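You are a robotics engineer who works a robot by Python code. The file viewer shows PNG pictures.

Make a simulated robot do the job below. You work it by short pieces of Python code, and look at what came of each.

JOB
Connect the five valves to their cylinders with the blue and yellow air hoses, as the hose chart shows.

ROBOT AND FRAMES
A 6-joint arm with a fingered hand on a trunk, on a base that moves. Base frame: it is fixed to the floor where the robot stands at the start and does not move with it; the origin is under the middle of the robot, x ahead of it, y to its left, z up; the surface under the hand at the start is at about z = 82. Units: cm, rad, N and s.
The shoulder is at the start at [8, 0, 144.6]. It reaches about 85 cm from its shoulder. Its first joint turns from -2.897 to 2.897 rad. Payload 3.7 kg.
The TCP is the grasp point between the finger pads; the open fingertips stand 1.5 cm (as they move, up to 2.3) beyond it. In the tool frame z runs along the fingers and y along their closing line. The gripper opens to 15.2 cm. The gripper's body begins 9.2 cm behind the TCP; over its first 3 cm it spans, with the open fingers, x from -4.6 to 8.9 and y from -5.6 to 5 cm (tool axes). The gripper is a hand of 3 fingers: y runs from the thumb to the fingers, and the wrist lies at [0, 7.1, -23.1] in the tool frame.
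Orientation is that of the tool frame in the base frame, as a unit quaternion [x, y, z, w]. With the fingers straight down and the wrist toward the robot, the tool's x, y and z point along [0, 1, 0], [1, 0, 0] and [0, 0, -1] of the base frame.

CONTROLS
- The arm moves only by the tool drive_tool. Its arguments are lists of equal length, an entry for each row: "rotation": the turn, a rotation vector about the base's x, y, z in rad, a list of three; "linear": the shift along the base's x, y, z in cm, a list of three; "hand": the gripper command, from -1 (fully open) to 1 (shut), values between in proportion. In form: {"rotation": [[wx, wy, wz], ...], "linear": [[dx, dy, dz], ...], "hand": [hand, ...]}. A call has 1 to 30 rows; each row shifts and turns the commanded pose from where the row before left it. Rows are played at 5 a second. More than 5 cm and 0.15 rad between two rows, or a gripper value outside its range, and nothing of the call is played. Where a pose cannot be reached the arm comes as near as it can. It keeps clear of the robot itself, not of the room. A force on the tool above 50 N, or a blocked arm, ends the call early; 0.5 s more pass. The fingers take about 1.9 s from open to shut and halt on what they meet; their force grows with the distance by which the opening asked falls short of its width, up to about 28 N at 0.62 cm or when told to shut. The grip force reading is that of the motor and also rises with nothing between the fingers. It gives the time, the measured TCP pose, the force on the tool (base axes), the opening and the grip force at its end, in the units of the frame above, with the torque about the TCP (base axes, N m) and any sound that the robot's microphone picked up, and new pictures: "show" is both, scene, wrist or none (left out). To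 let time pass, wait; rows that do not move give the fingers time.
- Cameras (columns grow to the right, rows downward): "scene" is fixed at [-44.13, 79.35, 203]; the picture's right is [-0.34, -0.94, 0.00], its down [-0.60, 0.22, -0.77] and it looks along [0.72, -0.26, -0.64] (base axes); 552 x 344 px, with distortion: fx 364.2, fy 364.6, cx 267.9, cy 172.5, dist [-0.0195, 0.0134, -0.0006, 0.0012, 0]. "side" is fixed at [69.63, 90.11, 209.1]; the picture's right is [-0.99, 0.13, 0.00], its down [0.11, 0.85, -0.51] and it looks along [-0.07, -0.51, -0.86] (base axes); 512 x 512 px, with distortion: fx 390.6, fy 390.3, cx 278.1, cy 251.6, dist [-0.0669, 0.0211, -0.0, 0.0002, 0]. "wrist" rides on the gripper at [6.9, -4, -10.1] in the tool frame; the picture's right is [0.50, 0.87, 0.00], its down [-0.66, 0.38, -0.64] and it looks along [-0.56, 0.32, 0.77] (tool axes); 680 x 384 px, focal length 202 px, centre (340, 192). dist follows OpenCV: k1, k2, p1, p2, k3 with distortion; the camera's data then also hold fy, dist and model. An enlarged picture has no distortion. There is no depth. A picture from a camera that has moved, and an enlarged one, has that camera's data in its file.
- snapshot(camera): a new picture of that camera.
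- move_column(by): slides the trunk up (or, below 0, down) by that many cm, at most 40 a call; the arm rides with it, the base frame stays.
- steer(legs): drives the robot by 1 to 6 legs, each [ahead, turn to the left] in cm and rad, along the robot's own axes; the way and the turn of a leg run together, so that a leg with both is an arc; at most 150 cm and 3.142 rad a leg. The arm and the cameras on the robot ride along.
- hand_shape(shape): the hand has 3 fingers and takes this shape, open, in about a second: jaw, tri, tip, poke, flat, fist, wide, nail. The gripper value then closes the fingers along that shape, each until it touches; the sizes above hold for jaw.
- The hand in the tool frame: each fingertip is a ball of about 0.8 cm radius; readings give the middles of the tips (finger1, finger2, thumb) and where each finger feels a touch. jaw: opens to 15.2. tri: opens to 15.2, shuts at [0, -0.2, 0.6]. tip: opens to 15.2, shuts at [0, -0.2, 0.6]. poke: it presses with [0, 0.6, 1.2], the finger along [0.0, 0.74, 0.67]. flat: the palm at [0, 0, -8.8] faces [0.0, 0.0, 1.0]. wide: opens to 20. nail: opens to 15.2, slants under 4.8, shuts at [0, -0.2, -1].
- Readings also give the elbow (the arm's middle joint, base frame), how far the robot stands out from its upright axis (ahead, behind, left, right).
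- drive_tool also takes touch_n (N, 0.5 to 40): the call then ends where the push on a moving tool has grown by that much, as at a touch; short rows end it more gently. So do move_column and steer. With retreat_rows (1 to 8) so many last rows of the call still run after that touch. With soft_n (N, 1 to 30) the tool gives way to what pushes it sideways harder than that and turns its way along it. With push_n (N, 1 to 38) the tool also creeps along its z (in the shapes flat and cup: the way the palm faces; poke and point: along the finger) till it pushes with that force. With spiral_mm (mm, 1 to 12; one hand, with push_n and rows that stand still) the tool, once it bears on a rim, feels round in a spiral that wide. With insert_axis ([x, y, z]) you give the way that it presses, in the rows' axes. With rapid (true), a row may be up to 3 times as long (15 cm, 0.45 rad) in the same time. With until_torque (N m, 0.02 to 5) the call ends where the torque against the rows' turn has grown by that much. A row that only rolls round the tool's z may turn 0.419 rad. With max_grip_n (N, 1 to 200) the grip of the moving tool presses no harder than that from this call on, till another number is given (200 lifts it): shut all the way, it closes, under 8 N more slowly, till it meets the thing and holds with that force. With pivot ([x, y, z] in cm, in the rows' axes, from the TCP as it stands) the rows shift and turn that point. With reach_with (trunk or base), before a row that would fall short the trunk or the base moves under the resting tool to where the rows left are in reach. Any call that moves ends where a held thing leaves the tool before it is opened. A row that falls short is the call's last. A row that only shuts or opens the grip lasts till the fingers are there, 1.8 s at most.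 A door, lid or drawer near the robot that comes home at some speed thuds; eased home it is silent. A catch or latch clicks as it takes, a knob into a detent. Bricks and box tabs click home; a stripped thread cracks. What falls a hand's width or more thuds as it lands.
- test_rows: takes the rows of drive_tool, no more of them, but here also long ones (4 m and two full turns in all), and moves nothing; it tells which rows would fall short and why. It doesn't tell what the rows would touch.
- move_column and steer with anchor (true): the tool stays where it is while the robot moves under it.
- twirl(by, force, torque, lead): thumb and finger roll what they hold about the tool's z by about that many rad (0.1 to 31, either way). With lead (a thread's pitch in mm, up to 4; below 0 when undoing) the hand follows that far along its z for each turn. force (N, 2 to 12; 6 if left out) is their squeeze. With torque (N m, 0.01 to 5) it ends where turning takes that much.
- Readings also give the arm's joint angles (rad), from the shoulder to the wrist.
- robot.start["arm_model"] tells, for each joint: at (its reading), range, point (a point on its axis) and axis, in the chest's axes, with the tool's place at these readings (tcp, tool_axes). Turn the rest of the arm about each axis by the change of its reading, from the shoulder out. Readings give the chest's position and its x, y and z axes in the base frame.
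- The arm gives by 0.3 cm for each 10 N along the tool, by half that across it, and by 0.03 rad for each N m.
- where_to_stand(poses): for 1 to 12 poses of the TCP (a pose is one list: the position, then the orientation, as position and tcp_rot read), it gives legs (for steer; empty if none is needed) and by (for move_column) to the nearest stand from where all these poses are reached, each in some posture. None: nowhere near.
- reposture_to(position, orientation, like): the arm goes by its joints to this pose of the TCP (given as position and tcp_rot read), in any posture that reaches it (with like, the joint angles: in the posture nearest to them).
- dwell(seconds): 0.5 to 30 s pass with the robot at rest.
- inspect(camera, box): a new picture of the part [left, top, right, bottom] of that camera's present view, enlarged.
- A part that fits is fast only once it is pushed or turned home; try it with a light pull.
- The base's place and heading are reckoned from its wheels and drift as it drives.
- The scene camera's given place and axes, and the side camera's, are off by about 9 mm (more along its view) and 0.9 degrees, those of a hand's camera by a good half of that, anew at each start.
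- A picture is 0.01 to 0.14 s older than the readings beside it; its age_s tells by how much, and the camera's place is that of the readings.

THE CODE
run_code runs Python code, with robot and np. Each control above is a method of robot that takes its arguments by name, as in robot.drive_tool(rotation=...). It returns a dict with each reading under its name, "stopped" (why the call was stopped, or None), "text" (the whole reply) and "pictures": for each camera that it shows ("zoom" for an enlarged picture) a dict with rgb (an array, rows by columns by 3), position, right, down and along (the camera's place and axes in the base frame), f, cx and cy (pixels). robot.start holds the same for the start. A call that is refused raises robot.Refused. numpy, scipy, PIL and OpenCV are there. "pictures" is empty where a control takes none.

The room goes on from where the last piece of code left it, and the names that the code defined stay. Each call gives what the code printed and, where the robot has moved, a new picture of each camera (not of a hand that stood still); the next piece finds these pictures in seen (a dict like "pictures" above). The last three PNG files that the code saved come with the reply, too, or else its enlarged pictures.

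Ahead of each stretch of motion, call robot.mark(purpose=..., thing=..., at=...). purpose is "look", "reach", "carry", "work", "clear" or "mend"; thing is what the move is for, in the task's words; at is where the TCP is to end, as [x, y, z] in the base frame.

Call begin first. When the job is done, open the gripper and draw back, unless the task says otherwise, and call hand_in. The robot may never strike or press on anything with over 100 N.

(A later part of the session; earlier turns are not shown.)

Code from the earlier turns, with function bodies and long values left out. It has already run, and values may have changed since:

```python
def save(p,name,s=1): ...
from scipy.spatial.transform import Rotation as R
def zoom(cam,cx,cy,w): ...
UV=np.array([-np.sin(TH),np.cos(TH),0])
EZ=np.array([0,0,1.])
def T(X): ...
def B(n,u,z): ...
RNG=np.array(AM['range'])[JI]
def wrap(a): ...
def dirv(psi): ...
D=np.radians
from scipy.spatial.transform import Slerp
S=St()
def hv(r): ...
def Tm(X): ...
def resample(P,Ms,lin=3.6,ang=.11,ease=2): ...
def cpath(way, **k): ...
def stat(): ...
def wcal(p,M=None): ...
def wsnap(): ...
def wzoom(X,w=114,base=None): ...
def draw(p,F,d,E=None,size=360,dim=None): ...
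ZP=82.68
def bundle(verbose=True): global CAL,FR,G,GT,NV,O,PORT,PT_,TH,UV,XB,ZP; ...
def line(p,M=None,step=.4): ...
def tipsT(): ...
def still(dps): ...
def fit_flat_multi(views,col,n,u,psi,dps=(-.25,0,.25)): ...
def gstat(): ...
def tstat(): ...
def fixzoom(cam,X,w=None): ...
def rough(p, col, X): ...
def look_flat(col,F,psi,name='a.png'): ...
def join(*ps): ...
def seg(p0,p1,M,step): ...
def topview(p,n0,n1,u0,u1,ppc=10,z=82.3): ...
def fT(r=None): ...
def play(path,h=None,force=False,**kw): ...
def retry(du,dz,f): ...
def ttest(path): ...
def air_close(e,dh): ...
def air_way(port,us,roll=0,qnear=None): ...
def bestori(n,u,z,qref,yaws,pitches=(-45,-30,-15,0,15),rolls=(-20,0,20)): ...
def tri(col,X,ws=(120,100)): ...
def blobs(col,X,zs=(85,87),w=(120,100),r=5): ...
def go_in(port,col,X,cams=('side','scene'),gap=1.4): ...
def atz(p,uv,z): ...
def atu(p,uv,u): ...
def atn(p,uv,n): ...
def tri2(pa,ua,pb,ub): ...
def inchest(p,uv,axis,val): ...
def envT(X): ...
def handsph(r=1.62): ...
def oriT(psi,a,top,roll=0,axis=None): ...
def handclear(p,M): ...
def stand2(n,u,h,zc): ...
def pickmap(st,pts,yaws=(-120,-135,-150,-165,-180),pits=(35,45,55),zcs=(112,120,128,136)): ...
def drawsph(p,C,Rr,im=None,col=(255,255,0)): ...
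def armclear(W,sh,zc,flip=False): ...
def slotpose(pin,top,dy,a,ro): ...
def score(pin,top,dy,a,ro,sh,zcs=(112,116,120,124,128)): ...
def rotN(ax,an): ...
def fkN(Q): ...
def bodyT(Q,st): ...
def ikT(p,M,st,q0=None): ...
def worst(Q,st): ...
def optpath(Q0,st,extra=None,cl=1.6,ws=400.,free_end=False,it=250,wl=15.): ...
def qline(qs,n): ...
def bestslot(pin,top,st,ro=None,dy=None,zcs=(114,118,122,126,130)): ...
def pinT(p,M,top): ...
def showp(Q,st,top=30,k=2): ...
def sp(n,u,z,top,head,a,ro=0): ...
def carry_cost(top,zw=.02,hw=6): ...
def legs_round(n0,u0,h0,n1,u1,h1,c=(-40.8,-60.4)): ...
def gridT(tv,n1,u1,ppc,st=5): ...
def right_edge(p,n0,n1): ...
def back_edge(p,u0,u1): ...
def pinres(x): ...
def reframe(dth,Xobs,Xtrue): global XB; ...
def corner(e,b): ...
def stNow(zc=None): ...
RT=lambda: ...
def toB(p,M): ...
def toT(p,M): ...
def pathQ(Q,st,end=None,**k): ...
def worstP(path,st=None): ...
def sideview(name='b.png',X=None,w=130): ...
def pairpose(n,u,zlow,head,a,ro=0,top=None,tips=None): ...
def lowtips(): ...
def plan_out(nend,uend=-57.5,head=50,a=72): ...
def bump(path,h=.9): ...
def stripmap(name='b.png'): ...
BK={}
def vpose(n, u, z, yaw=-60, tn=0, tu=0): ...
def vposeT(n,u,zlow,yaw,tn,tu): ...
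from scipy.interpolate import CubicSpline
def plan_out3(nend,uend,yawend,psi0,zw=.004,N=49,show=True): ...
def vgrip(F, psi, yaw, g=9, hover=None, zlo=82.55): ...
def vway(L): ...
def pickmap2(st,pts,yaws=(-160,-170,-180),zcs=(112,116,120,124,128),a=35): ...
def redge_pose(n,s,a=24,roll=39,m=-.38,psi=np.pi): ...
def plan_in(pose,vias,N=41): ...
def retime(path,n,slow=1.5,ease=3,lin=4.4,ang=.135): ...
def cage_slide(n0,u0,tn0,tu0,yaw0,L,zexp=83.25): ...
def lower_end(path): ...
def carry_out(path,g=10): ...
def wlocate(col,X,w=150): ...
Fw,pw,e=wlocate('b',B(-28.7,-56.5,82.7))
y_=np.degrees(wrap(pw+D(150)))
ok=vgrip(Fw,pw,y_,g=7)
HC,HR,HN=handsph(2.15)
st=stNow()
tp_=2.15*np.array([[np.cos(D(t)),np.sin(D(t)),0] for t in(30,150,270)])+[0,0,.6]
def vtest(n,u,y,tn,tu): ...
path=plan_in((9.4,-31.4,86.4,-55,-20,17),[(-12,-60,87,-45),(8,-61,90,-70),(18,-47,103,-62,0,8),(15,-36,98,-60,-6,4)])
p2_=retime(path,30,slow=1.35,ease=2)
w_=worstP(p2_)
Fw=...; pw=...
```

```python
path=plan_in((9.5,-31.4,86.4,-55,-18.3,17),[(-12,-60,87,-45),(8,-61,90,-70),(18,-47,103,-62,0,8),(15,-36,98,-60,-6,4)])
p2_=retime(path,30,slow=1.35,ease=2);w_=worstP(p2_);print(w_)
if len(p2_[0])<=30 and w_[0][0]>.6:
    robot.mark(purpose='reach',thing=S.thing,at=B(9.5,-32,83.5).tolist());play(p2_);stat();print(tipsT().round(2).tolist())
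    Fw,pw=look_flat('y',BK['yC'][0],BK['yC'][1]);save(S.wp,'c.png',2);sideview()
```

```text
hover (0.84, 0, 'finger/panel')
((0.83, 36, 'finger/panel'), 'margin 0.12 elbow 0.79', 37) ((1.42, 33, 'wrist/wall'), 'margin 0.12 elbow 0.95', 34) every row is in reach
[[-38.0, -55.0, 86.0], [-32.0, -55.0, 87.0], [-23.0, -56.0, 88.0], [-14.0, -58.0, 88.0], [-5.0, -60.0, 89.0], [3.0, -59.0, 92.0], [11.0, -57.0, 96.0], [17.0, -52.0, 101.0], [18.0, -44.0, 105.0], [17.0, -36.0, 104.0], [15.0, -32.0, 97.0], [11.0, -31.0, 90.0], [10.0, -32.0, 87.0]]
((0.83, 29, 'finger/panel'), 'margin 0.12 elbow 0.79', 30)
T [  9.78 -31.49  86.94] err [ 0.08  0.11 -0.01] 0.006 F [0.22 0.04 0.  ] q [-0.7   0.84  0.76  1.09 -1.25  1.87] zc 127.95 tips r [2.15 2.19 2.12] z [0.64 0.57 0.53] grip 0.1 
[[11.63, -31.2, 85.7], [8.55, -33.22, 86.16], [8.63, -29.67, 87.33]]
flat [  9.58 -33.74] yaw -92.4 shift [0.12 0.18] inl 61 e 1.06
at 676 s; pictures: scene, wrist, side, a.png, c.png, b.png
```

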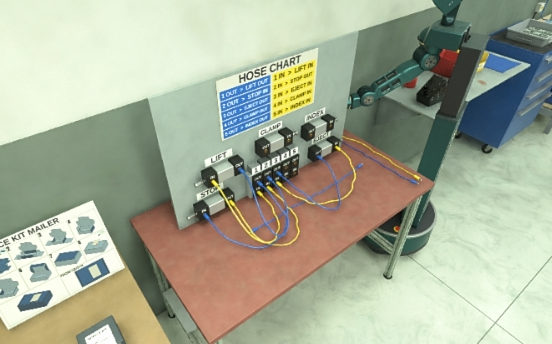

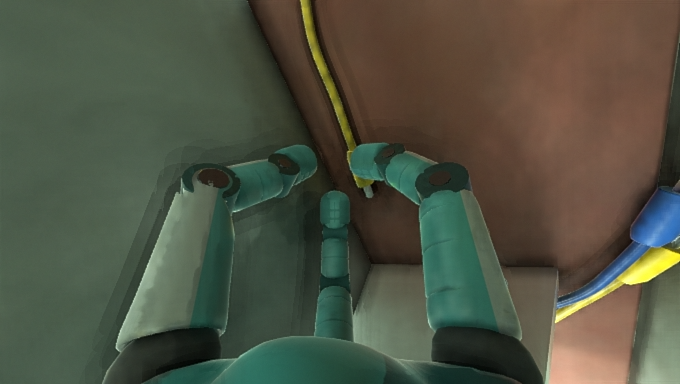

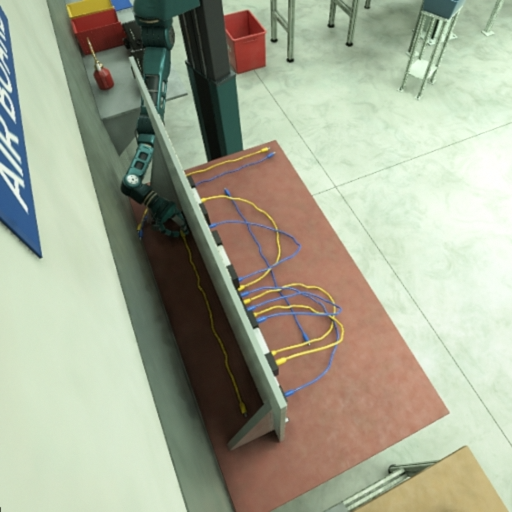

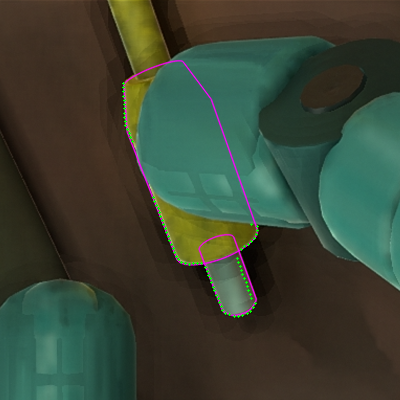

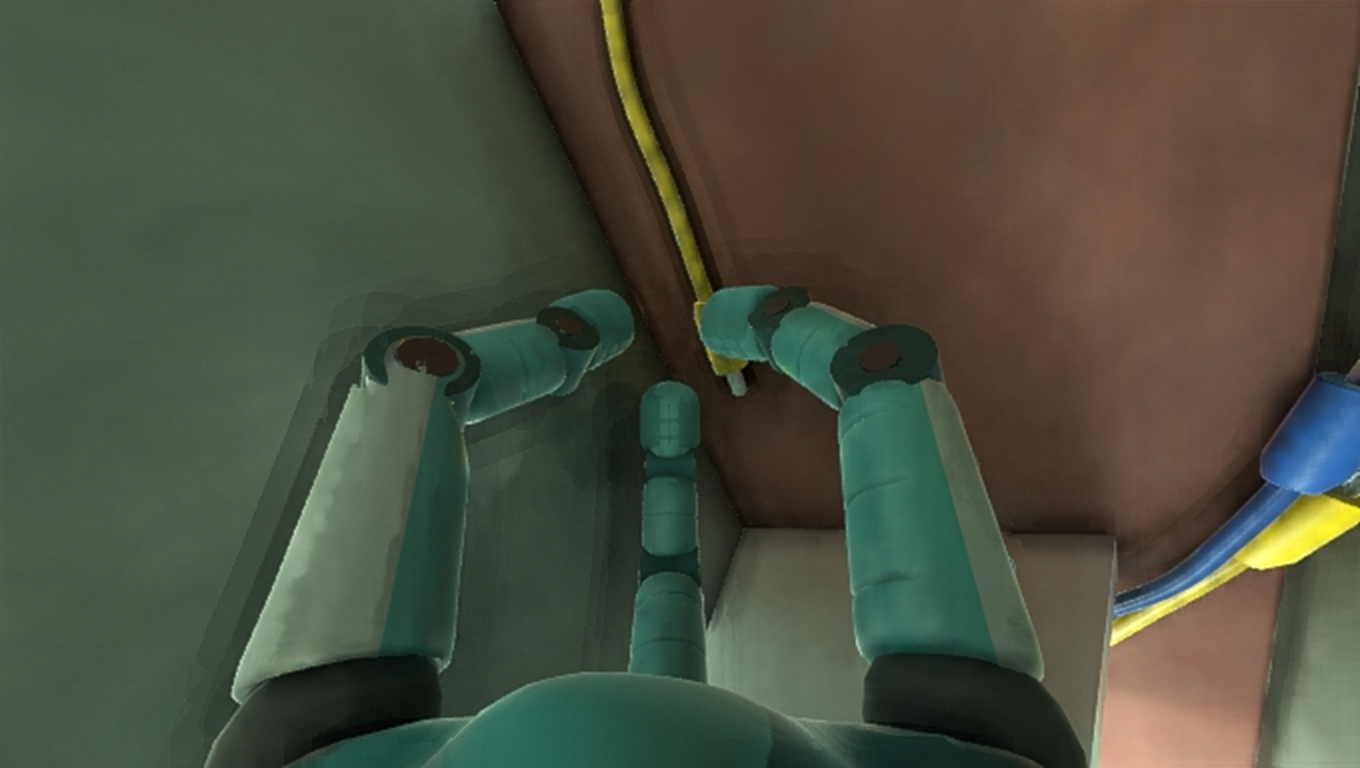

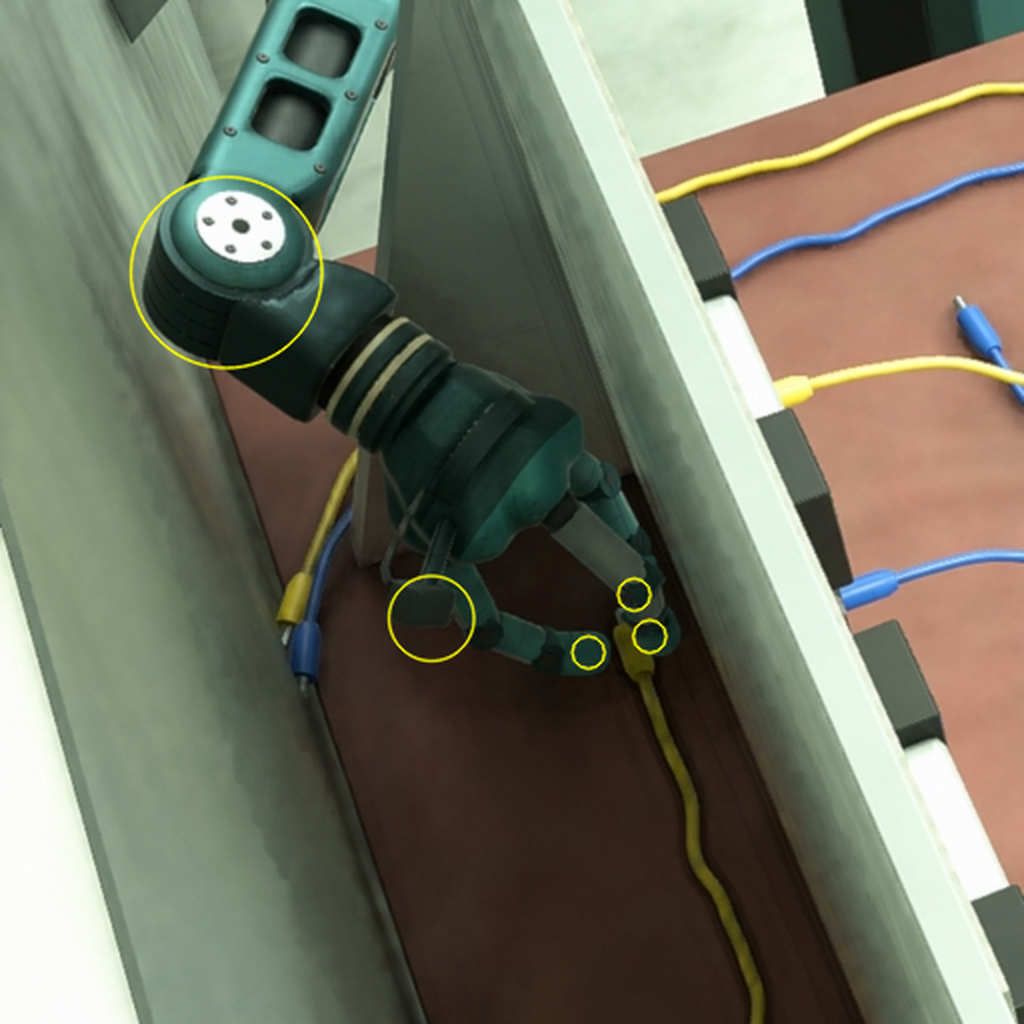

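```python
ok=cage_slide(9.17,-31.45,-19.5,17,-55,[(10.2,-31.6,-54,-15.5,16.5),(11.4,-31.8,-54,-11.8,16)])
if ok:
    Fw,pw=look_flat('y',B(12.1,-34.,ZP),D(-80));save(S.wp,'c.png',2)
```

```text
((0.48, 2, 'finger/panel'), 'margin 0.57 elbow 0.61', 8)
True [-0.4 -0.3  3.7] [[10.93, -31.27, 82.93], [7.98, -33.32, 83.16], [8.08, -29.82, 84.46]] [[1.32, 1.32, 1.51], None, None]
((0.57, 0, 'fore/gusset'), 'margin 0.56 elbow 0.60', 6)
[-1.  -0.3  2.9] [[13.54, -31.6, 82.98], [10.3, -33.64, 82.99], [10.2, -30.11, 84.23]] [[1.77, 1.55, 1.62], None, None]
flat [ 11.78 -33.77] yaw -83.9 shift [-0.32  0.23] inl 80 e 1.00
at 680 s; pictures: scene, wrist, side, a.png, c.png
```

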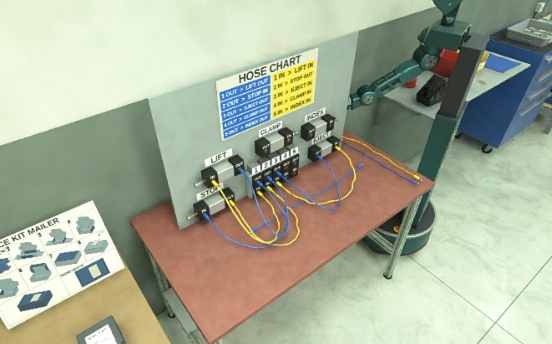

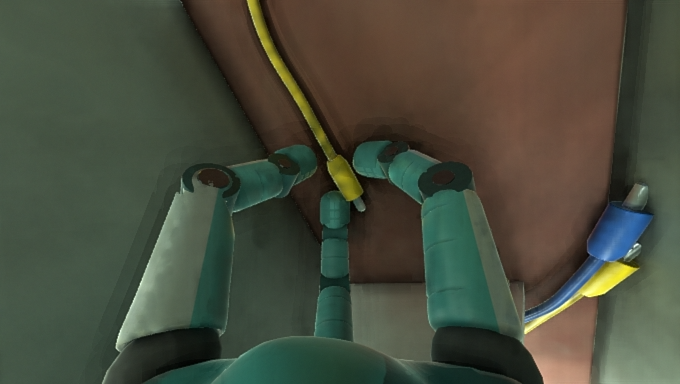

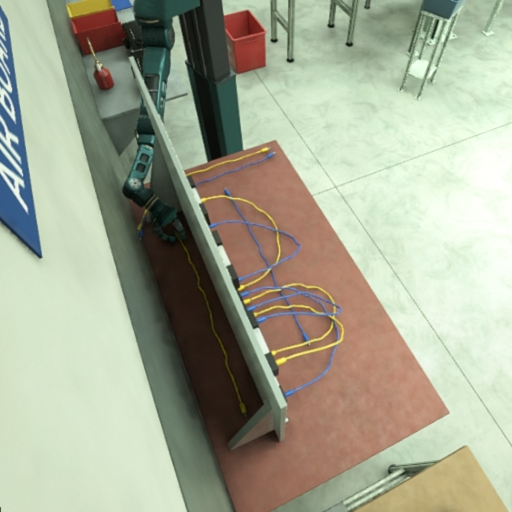

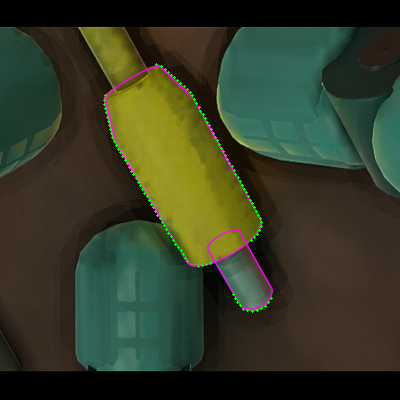

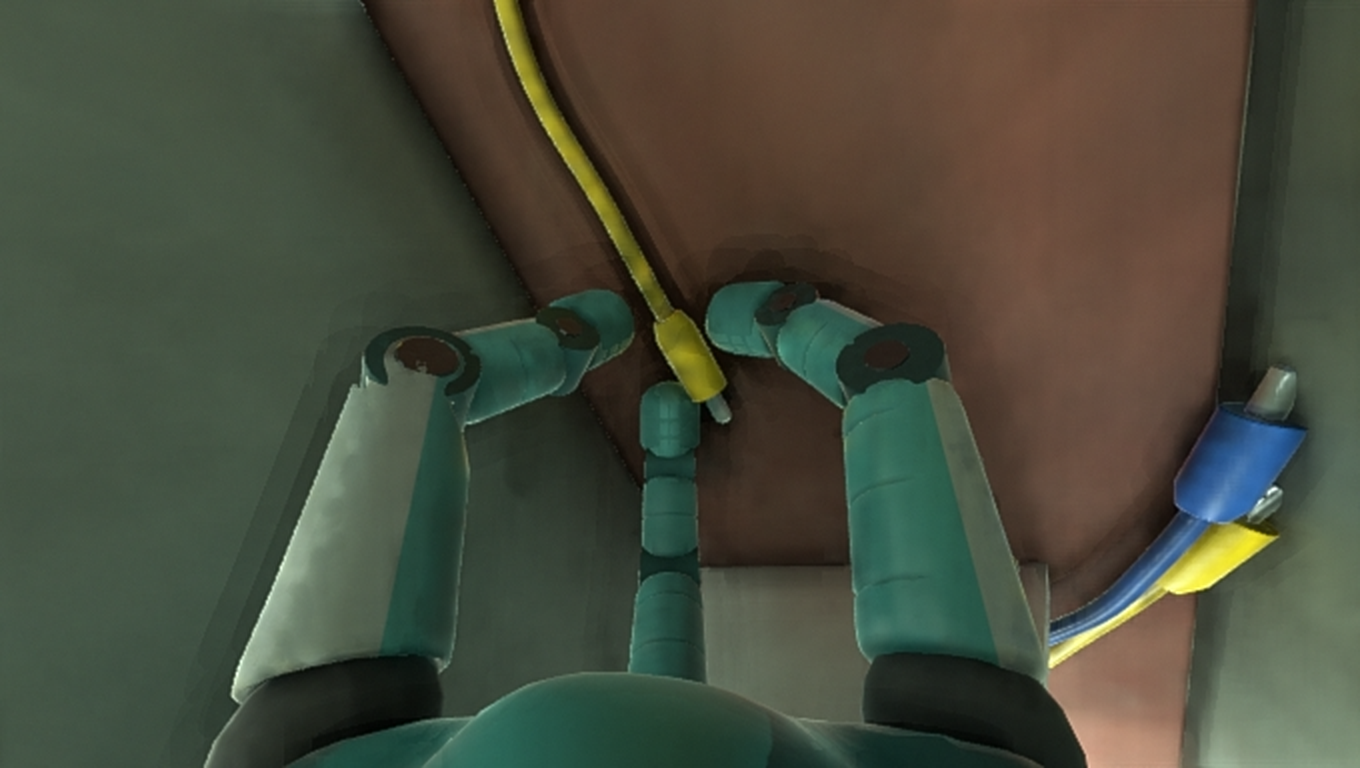

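```python
import inspect as _i
im=wsnap();save(im,'a.png',1.5)
s=robot.snapshot(camera='side')['pictures']['side'];save(s,'b.png',1.6)
s=robot.snapshot(camera='scene')['pictures']['scene'];save(s,'c.png',1.6)
```

```text
at 680 s; pictures: a.png, b.png, c.png
```

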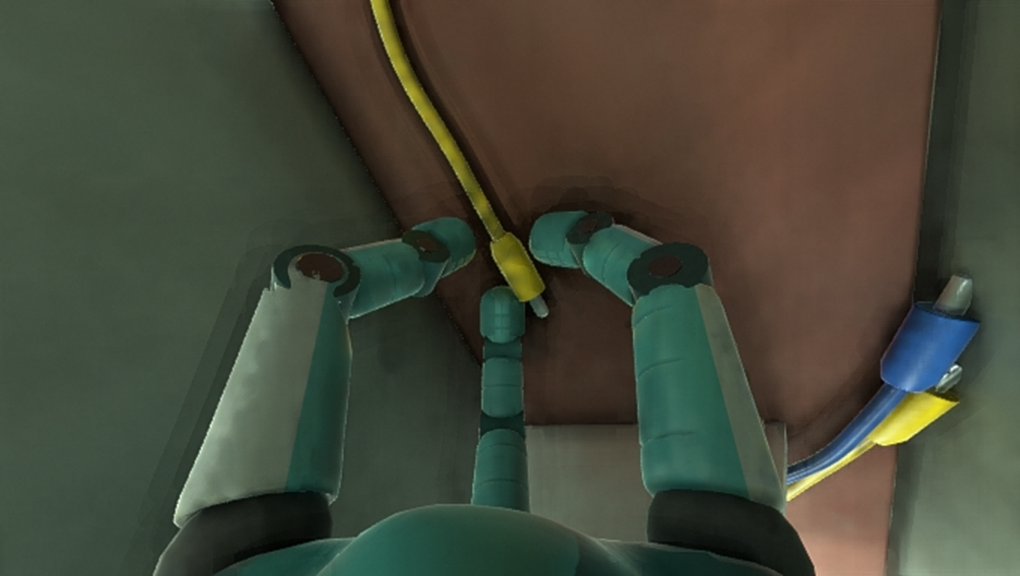

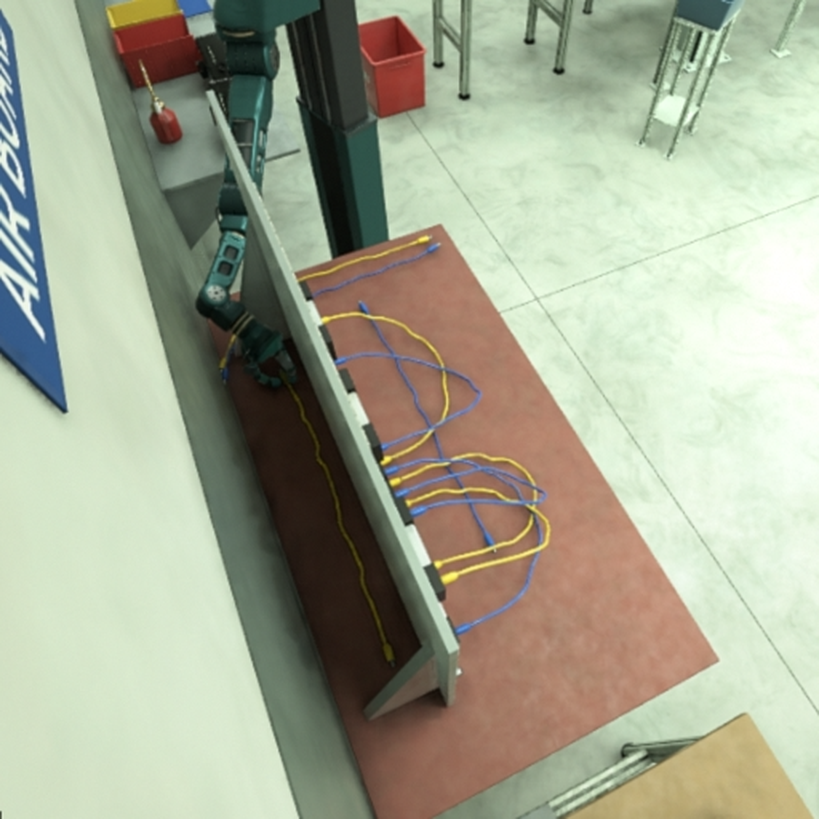

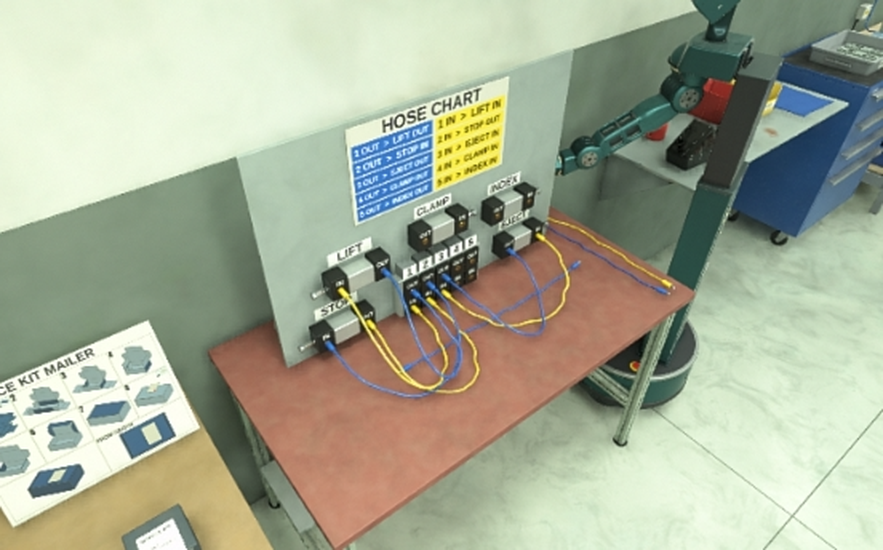

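```python
print(T(Fw),np.degrees(pw),tipsT().round(2),S.h,hv(2.15),hv(1.24))
HC,HR,HN=handsph(1.7)
print(HR,HN)
```

```text
[ 11.78 -33.77  82.66] -83.93606078660338 [[ 13.54 -31.6   82.98]
 [ 10.3  -33.64  82.99]
 [ 10.2  -30.11  84.23]] 0.6447368421052632 0.6447368421052632 0.8842105263157894
[0.8  1.05 1.1  1.4  1.25 1.3  0.8  1.05 1.1  1.4  1.25 1.3  0.8  1.05 1.1  1.4  1.25 1.3  5.1  1.9  3.8  4.8 ] ['tip', 'tip', 'finger', 'finger', 'finger', 'finger', 'tip', 'tip', 'finger', 'finger', 'finger', 'finger', 'tip', 'tip', 'finger', 'finger', 'finger', 'finger', 'palm', 'cam', 'roll', 'wrist']
at 680 s; pictures: none, as the robot has not moved
```

```python
HR[-4:]=[4.9,1.9,3.7,4.3]
robot.mark(purpose='reach',thing=S.thing,at=(S.cp+.3*UV).tolist())
r=play(still([.15*UV,.15*UV,0*EZ,0*EZ]),[hv(2.15),hv(1.8),hv(1.24),hv(1.24)],max_grip_n=4);tstat()
zt=tipsT()[:,2].min();c=tipsT().mean(0);print(c,zt)
L=[(13.3,-32.6,-55,-8,14),(15.3,-33.3,-56,-3.5,11),(16.0,-33.9,-60,-1.5,9)]
way=[vposeT(n,u,zt+.05,y,tn,tu) for n,u,y,tn,tu in L];path=cpath(way,lin=.55,ang=.035,ease=1);print(worstP(path))
save(wcal(zoom('wrist',334,175,130)),'c.png')
```

```text
F [ 0.02 -0.63  0.5 ] w 2.31 g 4.0 tips r [1.67 1.51 1.64] z [0.38 0.41 0.38] touch [[0.67, 0.7, 0.72], [-0.69, 1.01, 0.6], None] 
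 tips [[12.96, -31.27, 83.32], [10.55, -32.73, 83.39], [10.5, -30.14, 84.18]] touch [[12.17, -31.53, 83.05], [11.23, -32.57, 83.08]]
[ 11.34 -31.38  83.63] 83.31826178085863
((0.21, 7, 'wrist/wall'), 'margin 0.64 elbow 0.67', 11)
at 686 s; pictures: scene, wrist, side, c.png
```

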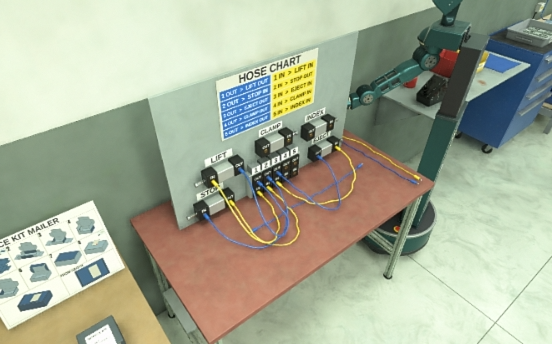

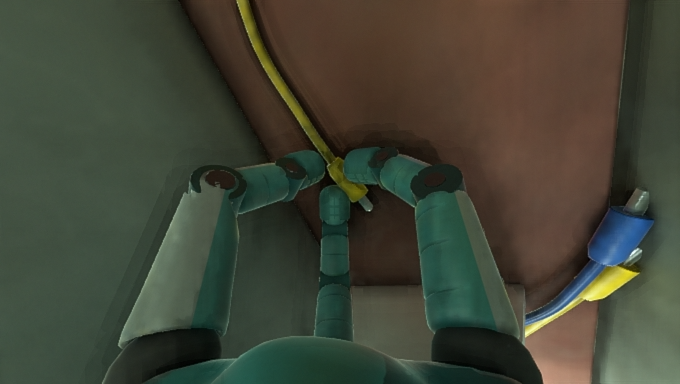

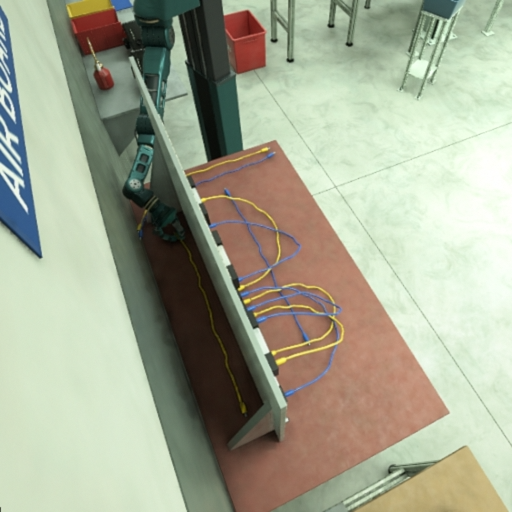

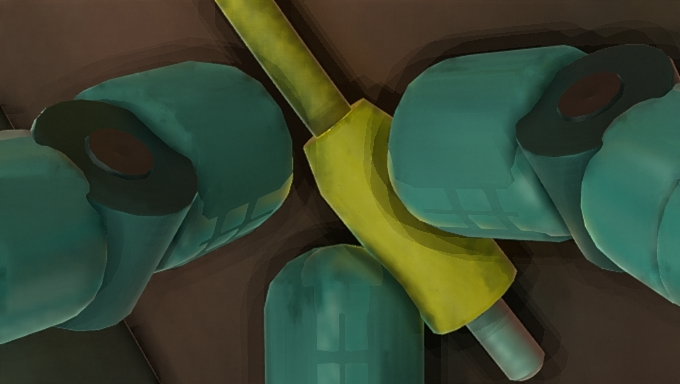

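```python
way=[vposeT(n,u,83.25,y,tn,tu) for n,u,y,tn,tu in L];path=cpath(way,lin=.6,ang=.035,ease=1);print(worstP(path))
robot.mark(purpose='carry',thing=S.thing,at=way[-1][0].tolist())
r=play(path,max_grip_n=4);tstat();print(fT())
save(wcal(zoom('wrist',334,175,130)),'c.png')
```

```text
((0.2, 6, 'wrist/wall'), 'margin 0.64 elbow 0.67', 11)
F [ 0.19 -0.06  0.4 ] w 2.07 g 3.9 tips r [1.5  1.39 1.5 ] z [0.43 0.55 0.42] touch [[0.71, 0.65, 0.76], [-0.6, 0.92, 0.72], None] 
 tips [[17.32, -34.07, 83.37], [15.12, -35.18, 83.14], [15.09, -32.72, 83.66]] touch [[16.75, -34.16, 83.04], [15.74, -35.05, 82.97]]
[ 0.19 -0.06  0.4 ]
at 689 s; pictures: scene, wrist, side, c.png
```

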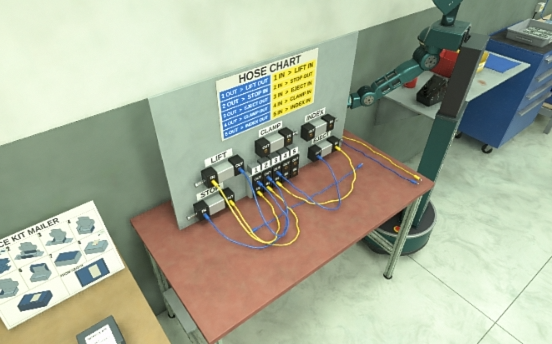

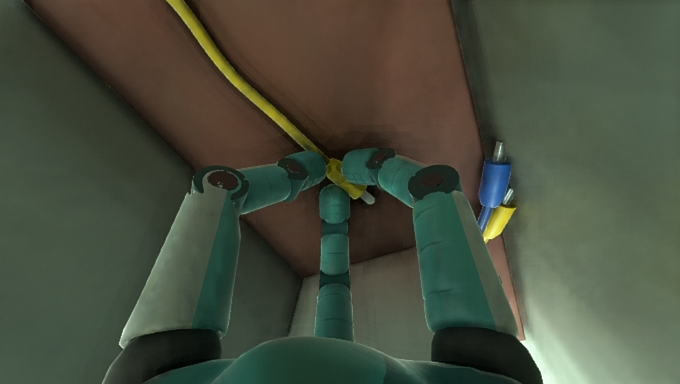

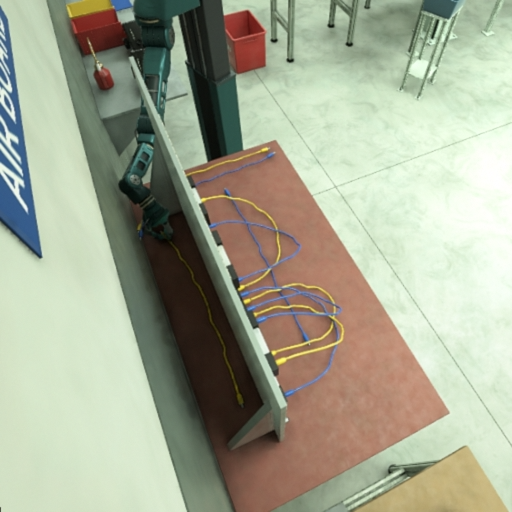

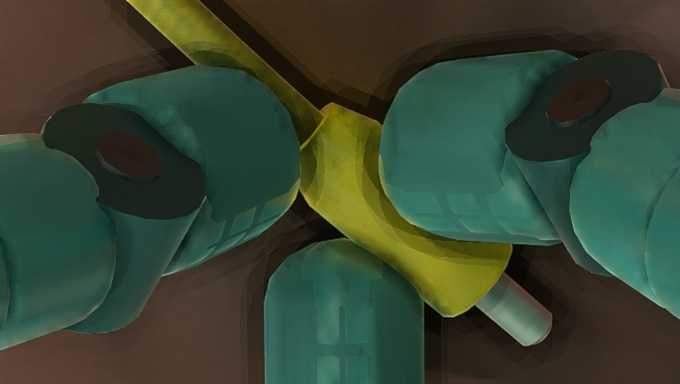

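```python
k=toB(*vpose(16.3,-34.4,83.75,-62,0,1))
path=cpath([k],lin=.5,ang=.04,ease=1);print(worstP(path));n_=len(path[0])
path=join(still([0*EZ]*2),path)
robot.mark(purpose='reach',thing=S.thing,at=k[0].tolist())
r=play(path,hv(2.15));tstat()
Fw,pw=look_flat('yellow',B(16.8,-35.9,82.66),D(-68))
print(T(Fw-1.4*dirv(pw)))
```

```text
((0.71, 4, 'fore/gusset'), 'margin 0.56 elbow 0.60', 5)
F [ 0.09 -1.07  0.8 ] w 2.71 g 0.1 tips r [2.2  2.26 2.23] z [0.61 0.6  0.58] touch None 
 tips [[18.44, -34.61, 83.76], [15.07, -36.45, 83.75], [15.13, -32.59, 83.84]] touch None
flat [ 16.83 -36.06] yaw -75.8 shift [ 0.03 -0.16] inl 87 e 0.87
[ 16.49 -34.7   82.66]
at 692 s; pictures: scene, wrist, side, a.png
```

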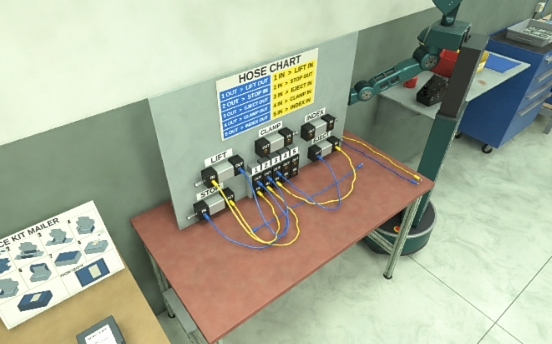

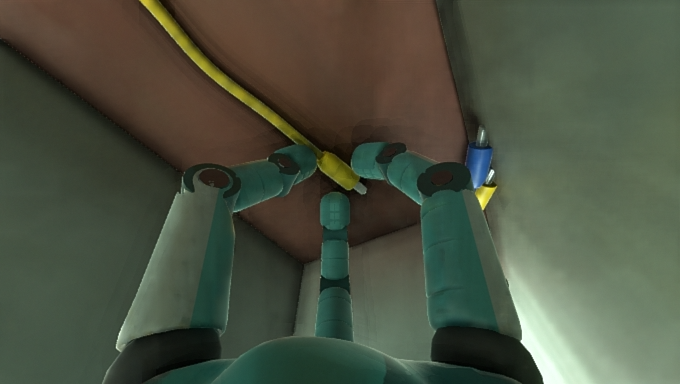

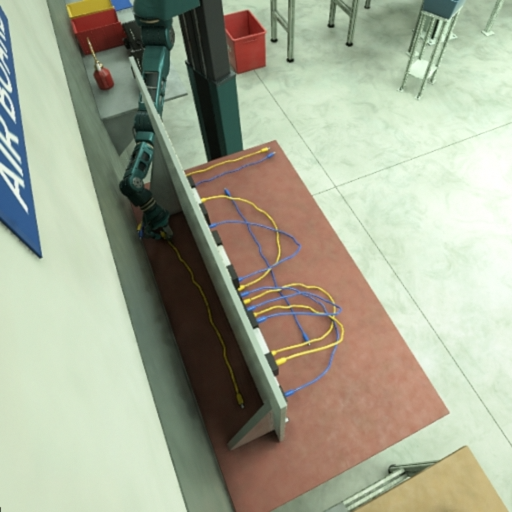

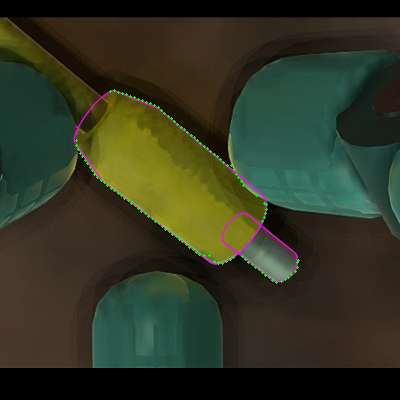

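```python
mid=T(Fw-1.4*dirv(pw));c=mid[:2]-.38*np.array([np.cos(D(-2)),np.sin(D(-2))])
off=(S.cp-S.p)*[1,1,0];k1=toB(*vpose(c[0],c[1],83.5,-62,0,.5))
robot.mark(purpose='reach',thing=S.thing,at=(k1[0]-.6*EZ).tolist())
path=join(line(k1[0]+off,k1[1],.4),seg(k1[0]+off,k1[0]+off-.95*EZ,k1[1],.3));print(worstP(path))
r=play(path,touch_n=3.5);print(bool(r['stopped']),fT().round(1),tipsT().round(2).tolist(),c.round(2))
if tipsT()[:,2].mean()<83.3:
    play(still([0*EZ]*4),hv(1.3),max_grip_n=8);tstat()
    save(wcal(zoom('wrist',334,175,130)),'c.png')
    path=plan_out3(-8.5,-59,-73,D(-90),N=37)
```

```text
((0.39, 4, 'fore/gusset'), 'margin 0.49 elbow 0.53', 5)
True [ 0.2 -0.1  2.9] [[18.24, -34.66, 83.09], [14.87, -36.5, 83.11], [15.09, -32.66, 83.21]] [ 16.11 -34.69]
F [-0.27 -0.55  3.8 ] w 1.69 g 6.3 tips r [1.55 1.38 1.58] z [0.59 0.34 0.52] touch [[0.77, 0.62, 0.82], [-0.57, 0.89, 0.73], [0.05, -0.91, 0.77]] 
 tips [[17.52, -34.68, 83.21], [15.3, -35.82, 83.47], [15.24, -33.22, 83.31]] touch [[16.94, -34.81, 82.98], [15.88, -35.67, 83.07], [15.59, -33.79, 83.05]]
0 [ 16.  -34.6  84. ] plug head -90 elev -0 roll 0 [-0.74  0.96  0.61  0.63 -1.22  2.01] (0.71, 'fore/gusset')
4 [ 16.6 -35.1  93.4] plug head -85 elev 2 roll 4 [-0.75  0.98  0.93  0.55 -1.55  2.11] (1.77, 'wrist/wall')
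8 [ 17.7 -37.7 101. ] plug head -84 elev 0 roll 8 [-0.73  0.97  1.27  0.54 -1.79  2.21] (1.43, 'finger/gusset')
12 [ 18.  -42.9 102.5] plug head -91 elev -4 roll 10 [-0.67  0.82  1.66  0.54 -1.9   2.34] (1.48, 'finger/wall')
16 [ 17.9 -50.2  98.9] plug head -103 elev -7 roll 10 [-0.59  0.58  2.    0.49 -1.91  2.47] (1.33, 'finger/gusset')
20 [ 14.3 -56.4  92.6] plug head -113 elev -1 roll 6 [-0.58  0.36  2.14  0.43 -1.9   2.59] (2.95, 'cam/wall')
24 [  8.8 -59.4  87.9] plug head -117 elev 4 roll 3 [-0.64  0.19  2.21  0.37 -1.84  2.7 ] (3.17, 'finger/panel')
28 [  3.2 -59.9  85.5] plug head -116 elev 4 roll 1 [-0.78  0.07  2.27  0.33 -1.76  2.77] (3.25, 'finger/panel')
32 [ -2.6 -59.5  84.5] plug head -110 elev 3 roll 1 [-0.96 -0.02  2.31  0.29 -1.68  2.82] (1.72, 'cam/panel')
36 [ -8.5 -59.   83.9] plug head -101 elev 0 roll 1 [-1.16 -0.07  2.33  0.26 -1.6   2.83] (4.4, 'finger/table')
((0.65, 0, 'fore/gusset'), 'margin 0.10 elbow 0.60', 32) ((1.19, 12, 'finger/gusset'), 'margin 0.10 elbow 0.78', 29) every row is in reach
at 695 s; pictures: scene, wrist, side, c.png
```

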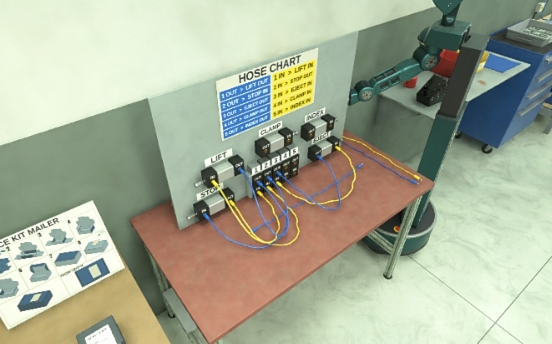

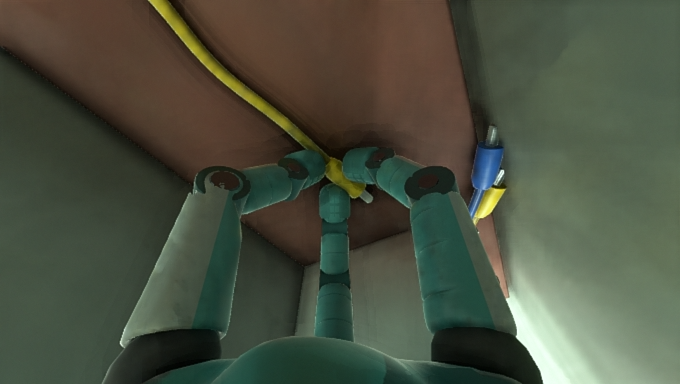

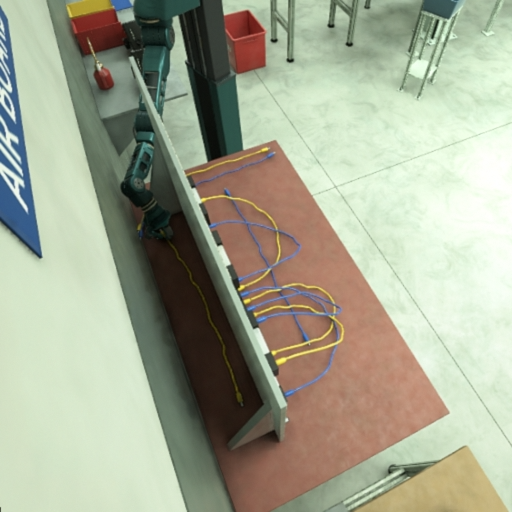

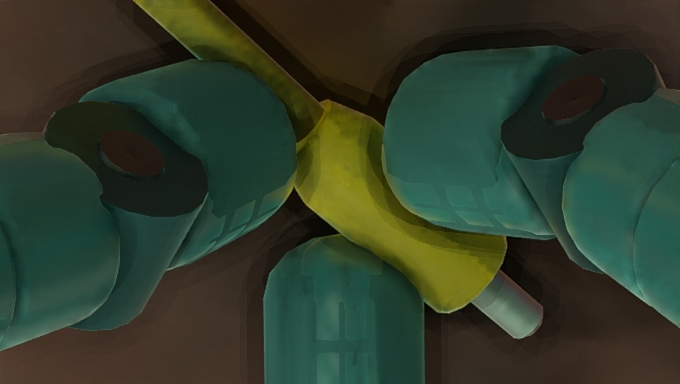

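```python
stripmap('b.png');print(Tm(path[0])[::2].round(1).tolist());gstat()
a=gridT(topview(fixzoom('scene',B(-15,-50,82),150),-46,27,-67,-15,12,z=82.3),27,-15,12);save(a,'a.png',1.2)
```

```text
[[16.0, -34.6, 84.3], [16.2, -34.5, 87.2], [16.4, -34.8, 91.9], [16.9, -35.7, 96.6], [17.5, -37.3, 100.9], [17.8, -41.0, 103.4], [17.9, -45.2, 102.2], [17.8, -49.4, 100.0], [16.9, -53.0, 97.2], [14.8, -55.8, 94.0], [12.0, -58.0, 90.9], [8.4, -59.4, 88.3], [4.1, -59.9, 86.4], [-0.4, -59.6, 85.4], [-5.1, -59.2, 84.7], [-7.9, -59.0, 84.0]]
F [-0.27 -0.55  3.8 ] w 1.69 g 6.3 tips r [1.55 1.38 1.58] z [0.59 0.34 0.52] touch [[0.77, 0.62, 0.82], [-0.57, 0.89, 0.73], [0.05, -0.91, 0.77]]
at 695 s; pictures: b.png, a.png
```

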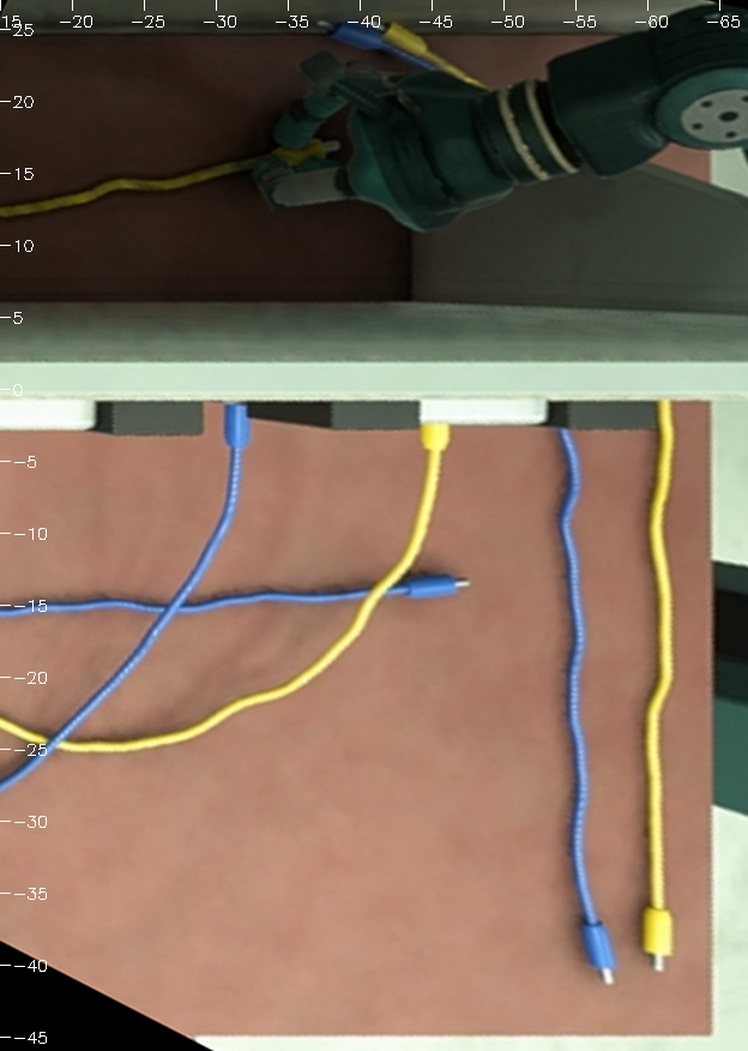

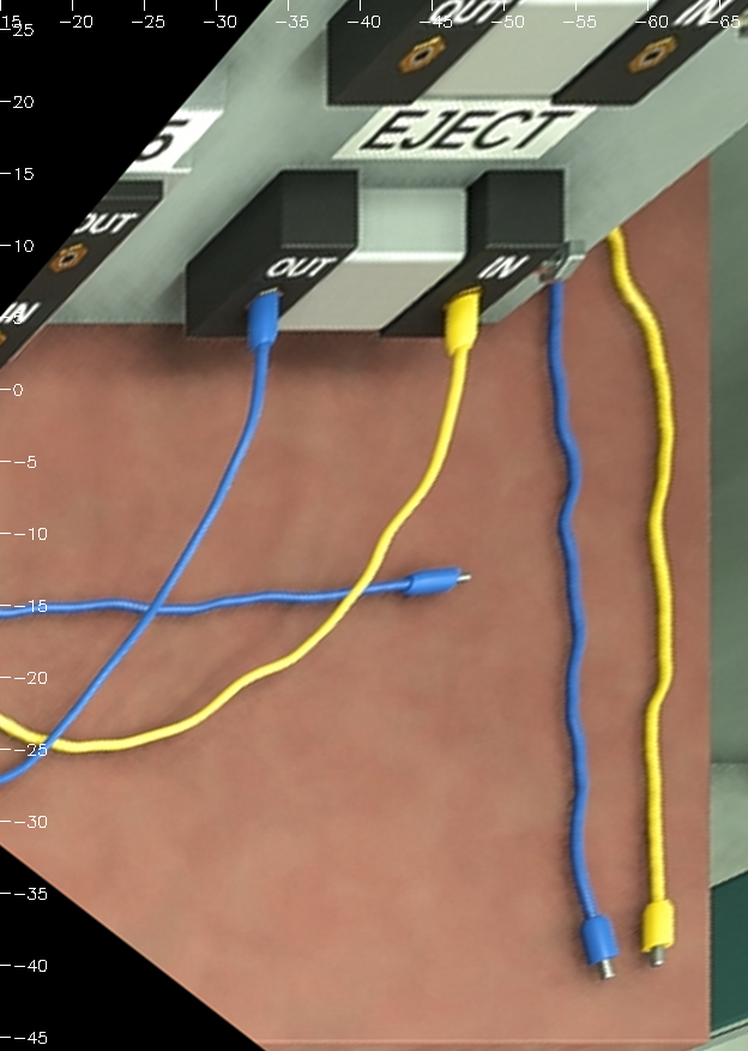

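```python
t=Tm(path[0]);k=int(np.argmax(t[:,0]<-2.5));print(k,t[k])
P=list(path[0][:k+1]);Ms=list(path[1][:k+1])
P=np.array(P);tt=Tm(P);c=tt[:,2]-.6;lim=84.0+np.log1p(np.exp((tt[:,0]-2)/2))*2*.45;P=P+np.outer(np.where(tt[:,1]<-54,np.minimum(0,lim-c),0)*np.clip((15-tt[:,0])/6,0,1),EZ)
ext=vway([(-6.5,-58.7,84.0,-73,0,0),(-9.7,-56.8,84.0,-72,0,0),(-11.6,-54.2,83.9,-70,0,0),(-12.4,-51.8,83.35,-68,0,0)])
P2=np.vstack([S.cp,P,[e[0] for e in ext]]);M2=np.concatenate([[S.cM],Ms,[e[1] for e in ext]])
s_=np.r_[0,np.cumsum(np.linalg.norm(np.diff(P2,axis=0),axis=1)+1e-3)];td=np.linspace(0,s_[-1],200)
pathC=resample(CubicSpline(s_,P2)(td),Slerp(s_,R.from_matrix(M2))(td).as_matrix(),lin=2.7,ang=.08,ease=3)
print(worstP(pathC),worstP((pathC[0][3:],pathC[1][3:])),worstP((pathC[0][-12:],pathC[1][-12:])),ttest(pathC))
q=S.q
for p,M in list(zip(*pathC))[-12:]:
    q=ikT(*toT(p,M),stNow(),q);print(T(p+M@[0,0,.6]).round(1),q.round(2),T(p+M@[7.6,-4.4,-10.9]).round(1),worst(q,stNow()))
print(PT_['EJECT_IN'],RNG)
```

```text
27 [ -2.77 -59.44  85.05]
((0.66, 0, 'fore/gusset'), 'margin 0.10 elbow 0.60', 32) ((1.21, 10, 'finger/gusset'), 'margin 0.10 elbow 0.81', 29) ((1.68, 4, 'cam/panel'), 'margin 0.13 elbow 2.07', 12) every row is in reach
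[  7.4 -59.7  86.5] [-0.67  0.14  2.21  0.36 -1.8   2.71] [ 14.9 -54.3  97.6] (2.87, 0, 'finger/panel')
[  4.9 -59.9  85.5] [-0.73  0.09  2.24  0.34 -1.77  2.74] [ 12.6 -54.5  96.6] (2.94, 0, 'finger/panel')
[  2.4 -59.9  84.7] [-0.8   0.04  2.26  0.32 -1.73  2.77] [ 10.  -54.4  95.8] (3.57, 0, 'finger/panel')
[ -0.3 -59.7  84.3] [-0.88  0.    2.28  0.3  -1.69  2.8 ] [  7.1 -54.   95.4] (2.26, 0, 'cam/panel')
[ -2.9 -59.4  84.1] [-0.97 -0.03  2.3   0.29 -1.66  2.81] [  4.1 -53.6  95.3] (1.68, 0, 'cam/panel')
[ -4.8 -59.2  84. ] [-1.03 -0.04  2.31  0.3  -1.64  2.79] [  1.7 -53.   95.4] (2.25, 0, 'cam/panel')
[ -6.7 -58.6  84. ] [-1.09 -0.05  2.31  0.3  -1.62  2.78] [ -0.7 -52.2  95.5] (3.86, 0, 'cam/panel')
[ -9.  -57.3  84. ] [-1.19 -0.02  2.28  0.25 -1.6   2.84] [ -3.2 -50.8  95.5] (4.5, 0, 'finger/table')
[-10.9 -55.4  84. ] [-1.25  0.03  2.22  0.22 -1.58  2.87] [ -5.1 -48.8  95.5] (4.49, 0, 'finger/table')
[-11.8 -53.7  83.8] [-1.28  0.08  2.15  0.22 -1.56  2.87] [ -6.3 -46.9  95.3] (4.33, 0, 'finger/table')
[-12.3 -52.4  83.6] [-1.29  0.11  2.1   0.22 -1.54  2.86] [ -6.8 -45.5  95.1] (4.05, 0, 'finger/table')
[-12.4 -51.8  83.4] [-1.29  0.12  2.07  0.23 -1.53  2.85] [ -7.  -44.9  94.8] (3.85, 0, 'finger/table')
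[ -0.01 -39.57  89.3 ] [[-2.86  2.86]
 [-1.15  2.16]
 [ 0.03  2.57]
 [-2.86  2.86]
 [-2.01  0.96]
 [-3.    3.  ]]
at 695 s; pictures: scene, wrist, side
```

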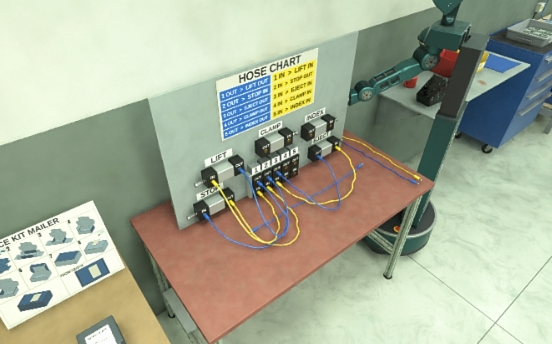

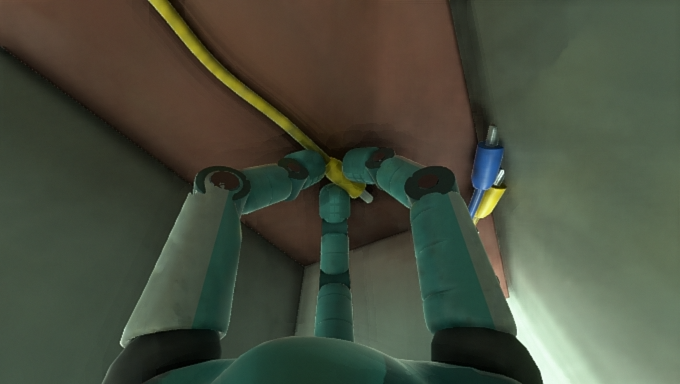

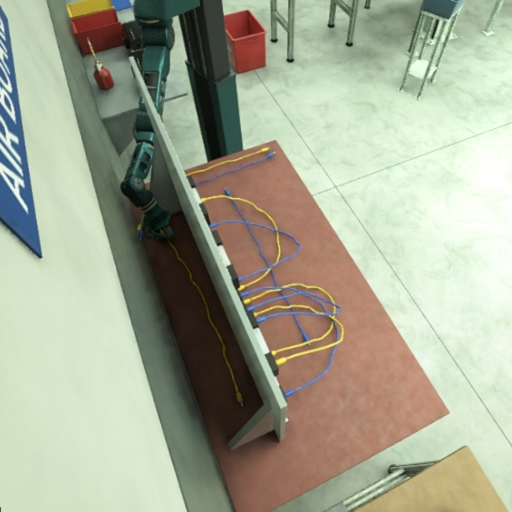

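```python
path=pathC;g=8.5
robot.mark(purpose='carry',thing=S.thing+', out to the right strip',at=path[0][-1].tolist());r0=np.hypot(S.tips[:,0],S.tips[:,1])
k_=int(np.argmax(Tm(path[0])[:,2]>87.0))+1;r=play((path[0][:k_],path[1][:k_]),max_grip_n=g,force=True);gstat();r1=np.hypot(S.tips[:,0],S.tips[:,1]);t=S.r.get('touch')
if r['stopped'] or not t or any(v is None for v in t) or r0.sum()-r1.sum()>.3:
    print('grip changed');save(wcal(zoom('wrist',334,175,130)),'c.png')
else:
    r=play((path[0][k_:],path[1][k_:]),max_grip_n=g,force=True);stat();tstat();stripmap();save(wsnap(),'c.png',1.5)
```

```text
F [-0.24 -0.45 -0.5 ] w 1.54 g 5.3 tips r [1.55 1.3  1.31] z [0.59 0.46 0.45] touch [[0.74, 0.58, 0.77], [-0.58, 0.77, 0.66], [0.22, -0.86, 0.85]] 
grip changed
at 696 s; pictures: scene, wrist, side, c.png
```

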